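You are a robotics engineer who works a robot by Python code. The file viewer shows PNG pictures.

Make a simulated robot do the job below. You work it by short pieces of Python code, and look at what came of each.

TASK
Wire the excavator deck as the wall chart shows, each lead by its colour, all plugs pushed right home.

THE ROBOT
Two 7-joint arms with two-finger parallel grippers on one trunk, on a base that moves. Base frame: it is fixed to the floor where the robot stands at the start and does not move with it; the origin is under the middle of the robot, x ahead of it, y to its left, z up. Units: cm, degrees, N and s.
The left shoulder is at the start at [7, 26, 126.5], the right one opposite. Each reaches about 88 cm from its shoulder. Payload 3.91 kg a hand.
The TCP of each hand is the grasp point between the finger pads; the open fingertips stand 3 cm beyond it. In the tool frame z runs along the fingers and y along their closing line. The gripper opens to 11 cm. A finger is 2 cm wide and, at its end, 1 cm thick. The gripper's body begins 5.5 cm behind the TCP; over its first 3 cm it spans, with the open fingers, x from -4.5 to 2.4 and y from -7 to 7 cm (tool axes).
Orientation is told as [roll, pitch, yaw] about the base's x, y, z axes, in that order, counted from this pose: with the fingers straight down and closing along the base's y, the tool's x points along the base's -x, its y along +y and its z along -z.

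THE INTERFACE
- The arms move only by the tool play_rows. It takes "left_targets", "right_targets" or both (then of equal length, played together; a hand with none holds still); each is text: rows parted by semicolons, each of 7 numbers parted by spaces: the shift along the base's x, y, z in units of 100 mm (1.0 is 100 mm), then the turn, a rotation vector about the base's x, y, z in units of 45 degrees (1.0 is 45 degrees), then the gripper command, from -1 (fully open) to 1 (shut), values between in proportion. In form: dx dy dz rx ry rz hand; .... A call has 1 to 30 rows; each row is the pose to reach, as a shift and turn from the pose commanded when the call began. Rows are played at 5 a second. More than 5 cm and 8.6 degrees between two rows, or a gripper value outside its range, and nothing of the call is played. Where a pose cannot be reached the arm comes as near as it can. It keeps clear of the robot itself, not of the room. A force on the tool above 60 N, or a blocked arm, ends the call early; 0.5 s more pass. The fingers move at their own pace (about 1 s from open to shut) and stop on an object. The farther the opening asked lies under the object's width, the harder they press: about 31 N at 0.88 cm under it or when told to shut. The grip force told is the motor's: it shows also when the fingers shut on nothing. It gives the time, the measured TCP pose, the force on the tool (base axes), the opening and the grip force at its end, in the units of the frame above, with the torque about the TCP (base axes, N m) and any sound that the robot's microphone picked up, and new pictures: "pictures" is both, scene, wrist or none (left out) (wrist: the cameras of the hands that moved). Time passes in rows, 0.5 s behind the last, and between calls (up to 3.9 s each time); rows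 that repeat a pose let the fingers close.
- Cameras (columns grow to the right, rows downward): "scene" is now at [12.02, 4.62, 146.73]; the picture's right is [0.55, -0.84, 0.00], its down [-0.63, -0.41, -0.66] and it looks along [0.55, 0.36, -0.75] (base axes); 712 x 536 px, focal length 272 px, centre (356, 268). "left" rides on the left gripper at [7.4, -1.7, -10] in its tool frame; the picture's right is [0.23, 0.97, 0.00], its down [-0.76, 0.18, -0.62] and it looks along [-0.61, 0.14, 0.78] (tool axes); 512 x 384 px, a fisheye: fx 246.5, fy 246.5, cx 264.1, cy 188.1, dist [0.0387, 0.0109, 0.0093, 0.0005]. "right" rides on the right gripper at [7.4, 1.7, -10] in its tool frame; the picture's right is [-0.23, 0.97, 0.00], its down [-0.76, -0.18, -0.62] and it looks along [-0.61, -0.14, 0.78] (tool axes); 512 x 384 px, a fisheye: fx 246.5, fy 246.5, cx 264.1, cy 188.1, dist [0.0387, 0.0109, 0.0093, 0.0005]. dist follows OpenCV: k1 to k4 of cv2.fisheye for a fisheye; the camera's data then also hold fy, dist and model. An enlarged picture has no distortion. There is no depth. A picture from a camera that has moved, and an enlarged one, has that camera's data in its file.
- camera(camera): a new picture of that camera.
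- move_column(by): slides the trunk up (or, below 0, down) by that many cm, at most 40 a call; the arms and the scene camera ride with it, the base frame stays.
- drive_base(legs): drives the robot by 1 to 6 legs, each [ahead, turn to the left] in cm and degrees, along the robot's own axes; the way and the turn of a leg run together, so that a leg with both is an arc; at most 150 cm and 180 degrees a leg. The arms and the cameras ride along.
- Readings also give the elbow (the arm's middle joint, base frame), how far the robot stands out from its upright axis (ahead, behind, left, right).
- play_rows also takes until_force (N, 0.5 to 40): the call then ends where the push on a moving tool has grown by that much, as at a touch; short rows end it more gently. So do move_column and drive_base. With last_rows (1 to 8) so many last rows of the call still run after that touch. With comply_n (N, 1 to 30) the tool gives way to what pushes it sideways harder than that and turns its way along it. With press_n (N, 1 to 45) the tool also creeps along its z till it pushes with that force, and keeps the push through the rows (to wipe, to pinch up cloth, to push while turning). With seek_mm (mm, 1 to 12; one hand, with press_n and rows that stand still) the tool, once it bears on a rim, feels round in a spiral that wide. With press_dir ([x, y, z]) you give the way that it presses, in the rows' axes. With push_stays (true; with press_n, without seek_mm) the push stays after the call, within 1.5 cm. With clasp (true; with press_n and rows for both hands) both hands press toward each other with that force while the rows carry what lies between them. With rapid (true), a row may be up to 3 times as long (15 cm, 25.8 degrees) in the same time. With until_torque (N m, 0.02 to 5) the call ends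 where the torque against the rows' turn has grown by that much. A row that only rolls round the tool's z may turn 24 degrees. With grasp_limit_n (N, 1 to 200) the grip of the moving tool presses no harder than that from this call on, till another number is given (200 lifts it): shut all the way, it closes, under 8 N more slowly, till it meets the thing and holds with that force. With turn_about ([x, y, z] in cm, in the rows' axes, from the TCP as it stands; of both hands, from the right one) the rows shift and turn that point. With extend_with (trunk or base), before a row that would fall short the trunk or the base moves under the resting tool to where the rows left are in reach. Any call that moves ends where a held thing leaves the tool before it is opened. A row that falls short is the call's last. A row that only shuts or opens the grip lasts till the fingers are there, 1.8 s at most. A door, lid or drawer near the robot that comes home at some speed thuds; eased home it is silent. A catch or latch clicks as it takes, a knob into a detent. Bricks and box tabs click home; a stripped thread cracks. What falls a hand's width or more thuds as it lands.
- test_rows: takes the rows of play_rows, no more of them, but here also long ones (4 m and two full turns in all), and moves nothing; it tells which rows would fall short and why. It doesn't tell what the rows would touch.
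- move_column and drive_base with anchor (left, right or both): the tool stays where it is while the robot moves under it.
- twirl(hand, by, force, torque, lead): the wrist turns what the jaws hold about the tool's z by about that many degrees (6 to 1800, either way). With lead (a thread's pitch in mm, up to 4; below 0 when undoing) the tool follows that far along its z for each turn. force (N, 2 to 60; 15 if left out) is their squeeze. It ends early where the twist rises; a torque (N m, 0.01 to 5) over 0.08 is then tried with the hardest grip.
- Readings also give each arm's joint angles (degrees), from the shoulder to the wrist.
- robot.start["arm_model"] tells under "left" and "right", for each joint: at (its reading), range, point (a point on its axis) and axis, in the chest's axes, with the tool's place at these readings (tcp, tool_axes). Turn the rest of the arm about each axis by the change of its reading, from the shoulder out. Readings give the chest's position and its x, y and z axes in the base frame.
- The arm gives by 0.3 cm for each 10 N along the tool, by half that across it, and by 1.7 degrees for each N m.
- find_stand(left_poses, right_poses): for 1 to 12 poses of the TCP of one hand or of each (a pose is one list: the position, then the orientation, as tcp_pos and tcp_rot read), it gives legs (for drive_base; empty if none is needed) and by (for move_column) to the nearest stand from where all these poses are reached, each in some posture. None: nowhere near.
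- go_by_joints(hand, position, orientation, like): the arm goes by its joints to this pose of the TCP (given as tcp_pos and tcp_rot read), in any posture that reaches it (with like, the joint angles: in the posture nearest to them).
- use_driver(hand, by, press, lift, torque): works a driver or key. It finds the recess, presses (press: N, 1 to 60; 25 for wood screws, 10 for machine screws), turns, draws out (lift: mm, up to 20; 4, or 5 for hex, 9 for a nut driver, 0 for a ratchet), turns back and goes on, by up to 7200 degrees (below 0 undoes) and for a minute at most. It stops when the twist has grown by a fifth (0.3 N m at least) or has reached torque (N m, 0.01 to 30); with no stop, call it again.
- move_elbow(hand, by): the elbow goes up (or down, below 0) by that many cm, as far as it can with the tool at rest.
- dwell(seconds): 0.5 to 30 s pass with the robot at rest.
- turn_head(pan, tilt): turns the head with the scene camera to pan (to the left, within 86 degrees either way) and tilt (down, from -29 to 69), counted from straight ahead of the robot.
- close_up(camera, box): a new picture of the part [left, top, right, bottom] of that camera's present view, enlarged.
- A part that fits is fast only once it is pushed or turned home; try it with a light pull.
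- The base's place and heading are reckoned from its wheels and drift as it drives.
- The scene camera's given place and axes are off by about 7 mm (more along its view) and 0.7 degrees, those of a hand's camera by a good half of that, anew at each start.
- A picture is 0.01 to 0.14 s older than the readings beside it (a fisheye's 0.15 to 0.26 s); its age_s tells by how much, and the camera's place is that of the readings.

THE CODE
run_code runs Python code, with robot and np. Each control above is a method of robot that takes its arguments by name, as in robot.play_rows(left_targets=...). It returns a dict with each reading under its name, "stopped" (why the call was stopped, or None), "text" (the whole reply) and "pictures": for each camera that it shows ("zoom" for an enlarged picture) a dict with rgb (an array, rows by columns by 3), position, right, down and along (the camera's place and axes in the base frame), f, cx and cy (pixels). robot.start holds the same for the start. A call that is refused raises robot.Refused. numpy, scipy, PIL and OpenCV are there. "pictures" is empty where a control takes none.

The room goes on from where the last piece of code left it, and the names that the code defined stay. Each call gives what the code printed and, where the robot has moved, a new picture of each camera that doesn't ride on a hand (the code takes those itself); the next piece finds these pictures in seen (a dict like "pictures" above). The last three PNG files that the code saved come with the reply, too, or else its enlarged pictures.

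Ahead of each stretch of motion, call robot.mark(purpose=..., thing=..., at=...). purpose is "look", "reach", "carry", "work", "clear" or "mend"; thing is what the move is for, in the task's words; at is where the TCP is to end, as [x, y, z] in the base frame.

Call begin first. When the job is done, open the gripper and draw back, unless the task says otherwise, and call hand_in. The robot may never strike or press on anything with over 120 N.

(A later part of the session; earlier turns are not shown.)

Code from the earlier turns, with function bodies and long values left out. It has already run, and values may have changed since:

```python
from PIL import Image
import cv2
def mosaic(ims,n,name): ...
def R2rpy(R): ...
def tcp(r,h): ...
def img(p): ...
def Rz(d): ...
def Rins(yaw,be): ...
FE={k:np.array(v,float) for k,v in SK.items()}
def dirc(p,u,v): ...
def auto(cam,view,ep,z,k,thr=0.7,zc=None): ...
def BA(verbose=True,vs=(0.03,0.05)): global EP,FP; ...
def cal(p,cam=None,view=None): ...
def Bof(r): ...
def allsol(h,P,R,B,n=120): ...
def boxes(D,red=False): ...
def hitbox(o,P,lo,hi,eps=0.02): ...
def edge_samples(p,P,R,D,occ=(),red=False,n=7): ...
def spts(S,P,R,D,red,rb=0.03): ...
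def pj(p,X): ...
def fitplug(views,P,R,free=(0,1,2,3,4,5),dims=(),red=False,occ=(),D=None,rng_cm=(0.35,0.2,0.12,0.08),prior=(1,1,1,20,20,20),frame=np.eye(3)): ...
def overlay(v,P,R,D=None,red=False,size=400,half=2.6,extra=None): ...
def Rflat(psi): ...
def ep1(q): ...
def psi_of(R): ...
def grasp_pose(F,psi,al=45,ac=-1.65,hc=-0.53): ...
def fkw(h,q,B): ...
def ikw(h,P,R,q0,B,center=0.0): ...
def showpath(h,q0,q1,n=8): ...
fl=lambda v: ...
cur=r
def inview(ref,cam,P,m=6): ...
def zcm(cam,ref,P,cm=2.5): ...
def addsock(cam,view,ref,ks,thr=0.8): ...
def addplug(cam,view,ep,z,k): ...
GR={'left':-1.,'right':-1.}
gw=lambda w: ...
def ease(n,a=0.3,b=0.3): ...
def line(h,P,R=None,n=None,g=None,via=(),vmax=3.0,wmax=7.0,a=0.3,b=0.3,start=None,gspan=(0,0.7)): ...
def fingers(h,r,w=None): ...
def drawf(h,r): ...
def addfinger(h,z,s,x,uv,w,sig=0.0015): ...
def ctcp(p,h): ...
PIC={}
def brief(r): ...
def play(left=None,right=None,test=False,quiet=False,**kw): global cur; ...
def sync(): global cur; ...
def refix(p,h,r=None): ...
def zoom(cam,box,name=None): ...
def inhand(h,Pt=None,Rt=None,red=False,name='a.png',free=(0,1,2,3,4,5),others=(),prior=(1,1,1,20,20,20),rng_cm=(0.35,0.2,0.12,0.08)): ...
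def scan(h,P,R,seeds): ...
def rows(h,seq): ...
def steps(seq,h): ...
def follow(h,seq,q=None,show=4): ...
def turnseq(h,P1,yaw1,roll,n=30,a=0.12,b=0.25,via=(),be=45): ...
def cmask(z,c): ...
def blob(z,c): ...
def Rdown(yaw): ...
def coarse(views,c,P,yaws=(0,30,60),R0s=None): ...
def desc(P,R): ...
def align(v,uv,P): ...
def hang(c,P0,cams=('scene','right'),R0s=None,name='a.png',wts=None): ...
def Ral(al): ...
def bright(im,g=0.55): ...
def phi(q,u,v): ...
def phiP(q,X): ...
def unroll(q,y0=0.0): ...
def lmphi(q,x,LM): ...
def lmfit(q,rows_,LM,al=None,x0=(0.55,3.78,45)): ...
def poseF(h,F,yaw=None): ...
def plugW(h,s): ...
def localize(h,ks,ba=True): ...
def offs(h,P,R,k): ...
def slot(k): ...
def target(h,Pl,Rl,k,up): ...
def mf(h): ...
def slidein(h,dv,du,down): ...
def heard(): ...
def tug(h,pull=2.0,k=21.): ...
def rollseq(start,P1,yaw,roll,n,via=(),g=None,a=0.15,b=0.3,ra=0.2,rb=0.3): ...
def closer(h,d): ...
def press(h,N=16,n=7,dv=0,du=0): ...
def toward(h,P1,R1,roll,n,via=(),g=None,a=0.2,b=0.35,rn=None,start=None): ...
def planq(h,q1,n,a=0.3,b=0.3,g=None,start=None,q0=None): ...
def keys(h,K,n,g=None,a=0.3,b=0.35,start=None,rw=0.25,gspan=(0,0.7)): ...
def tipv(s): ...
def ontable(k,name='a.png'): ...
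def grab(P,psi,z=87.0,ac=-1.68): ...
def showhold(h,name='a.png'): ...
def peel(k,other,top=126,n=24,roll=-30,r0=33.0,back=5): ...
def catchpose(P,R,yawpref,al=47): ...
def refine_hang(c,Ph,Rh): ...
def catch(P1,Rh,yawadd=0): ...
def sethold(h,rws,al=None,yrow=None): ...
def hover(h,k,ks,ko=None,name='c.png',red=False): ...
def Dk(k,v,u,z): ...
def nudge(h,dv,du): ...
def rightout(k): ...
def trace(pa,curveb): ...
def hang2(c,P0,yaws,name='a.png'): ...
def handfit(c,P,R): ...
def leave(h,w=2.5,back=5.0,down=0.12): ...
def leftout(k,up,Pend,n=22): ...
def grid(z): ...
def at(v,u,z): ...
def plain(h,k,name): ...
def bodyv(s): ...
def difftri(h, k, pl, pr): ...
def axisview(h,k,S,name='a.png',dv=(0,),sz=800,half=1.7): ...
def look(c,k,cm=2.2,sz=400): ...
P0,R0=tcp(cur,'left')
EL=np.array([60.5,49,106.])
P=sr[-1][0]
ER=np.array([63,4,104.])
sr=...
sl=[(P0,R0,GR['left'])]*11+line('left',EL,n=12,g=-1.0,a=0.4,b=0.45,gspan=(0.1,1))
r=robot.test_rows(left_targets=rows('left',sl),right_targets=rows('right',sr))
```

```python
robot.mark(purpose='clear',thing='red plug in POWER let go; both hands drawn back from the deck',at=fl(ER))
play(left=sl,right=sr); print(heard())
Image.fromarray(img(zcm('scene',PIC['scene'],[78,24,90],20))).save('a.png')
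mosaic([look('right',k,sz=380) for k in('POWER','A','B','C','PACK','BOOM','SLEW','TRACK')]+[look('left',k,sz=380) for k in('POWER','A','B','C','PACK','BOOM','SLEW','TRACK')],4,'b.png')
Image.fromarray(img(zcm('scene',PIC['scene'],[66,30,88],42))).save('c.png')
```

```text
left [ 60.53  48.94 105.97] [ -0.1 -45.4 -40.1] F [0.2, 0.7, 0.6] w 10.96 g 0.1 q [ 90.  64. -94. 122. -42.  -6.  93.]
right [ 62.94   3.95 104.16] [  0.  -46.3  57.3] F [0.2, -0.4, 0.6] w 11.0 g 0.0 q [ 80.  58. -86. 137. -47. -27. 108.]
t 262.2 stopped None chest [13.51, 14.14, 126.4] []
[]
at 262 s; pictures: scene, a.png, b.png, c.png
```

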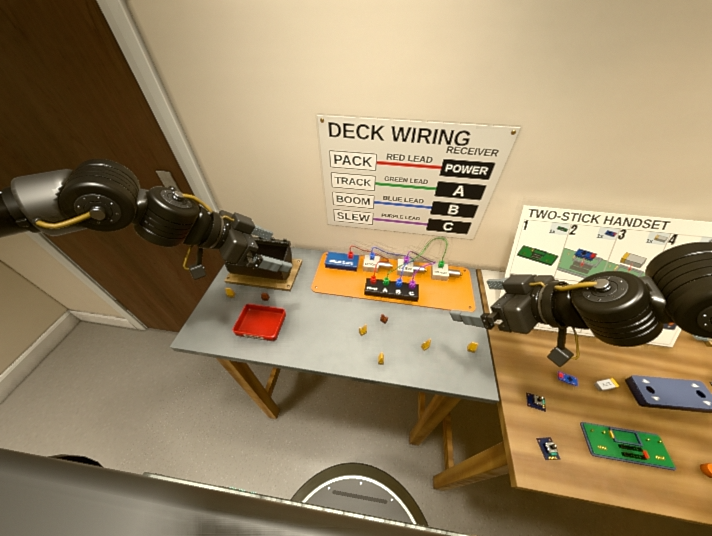

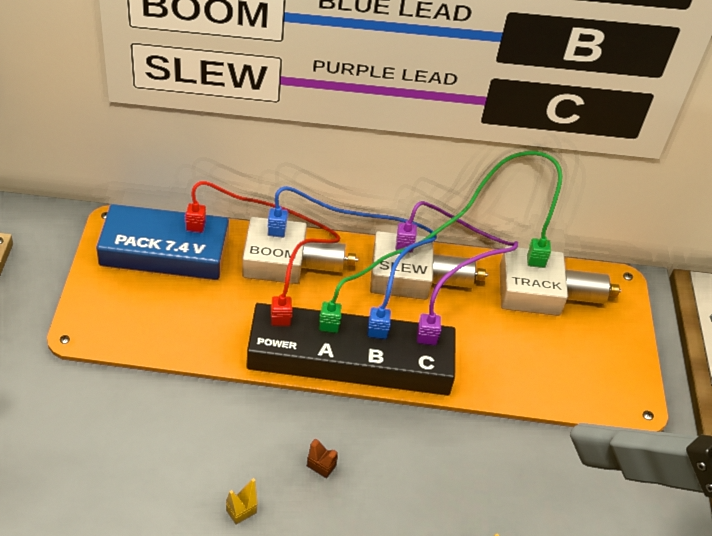

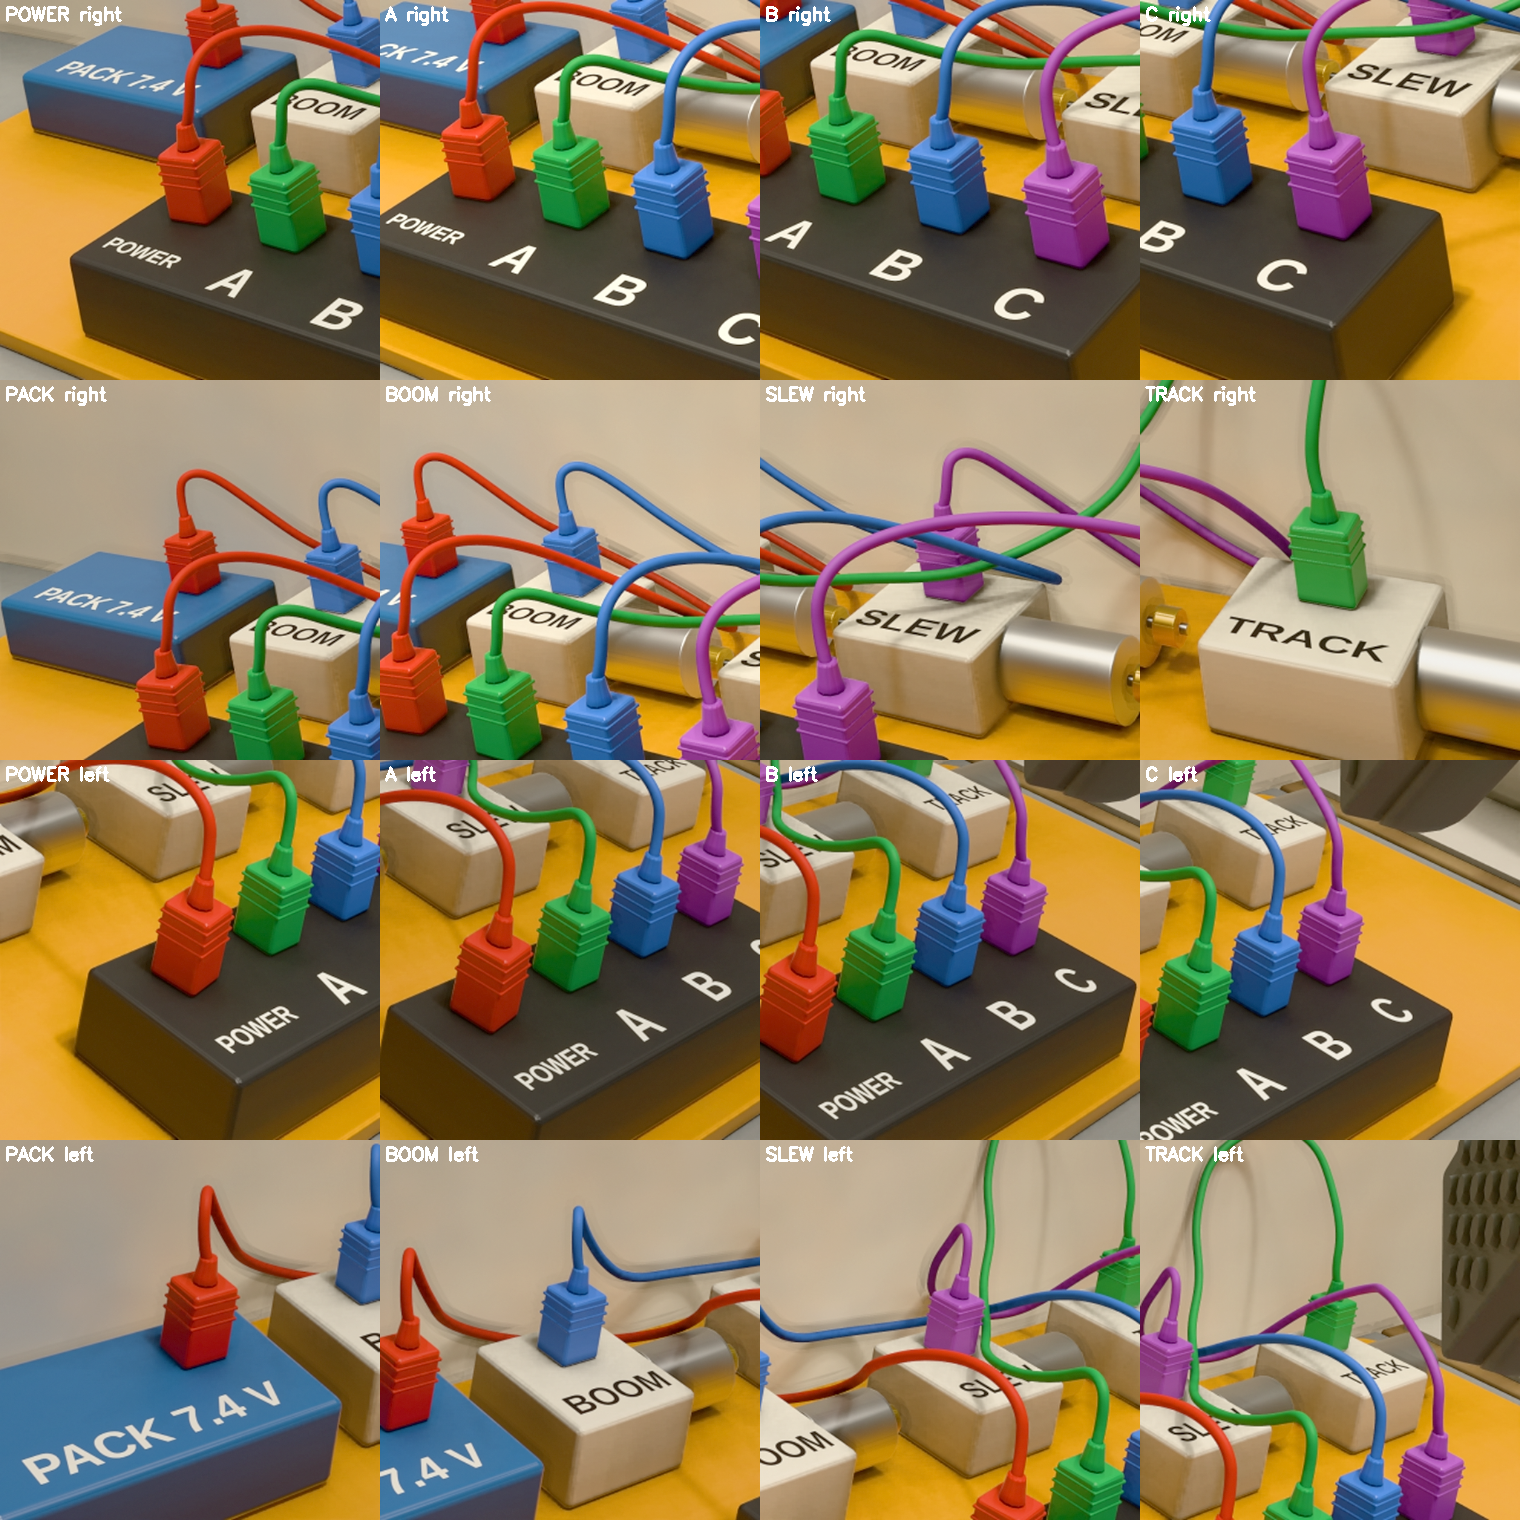

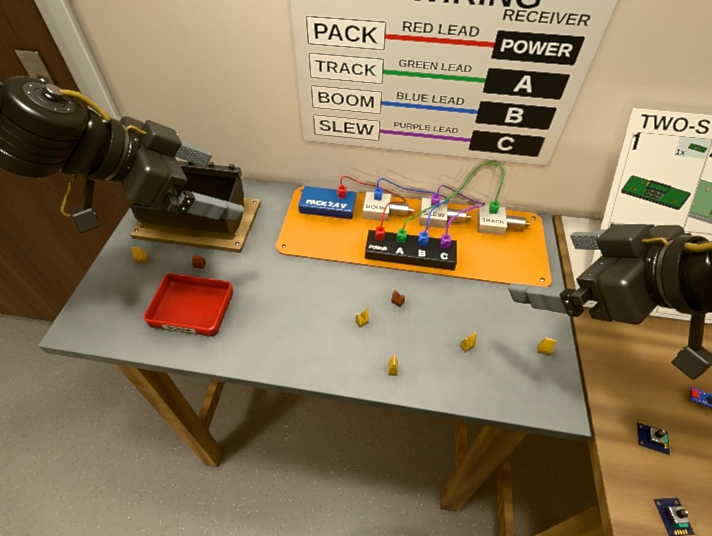

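Request:
hand_in()

```text
Handed in.
```

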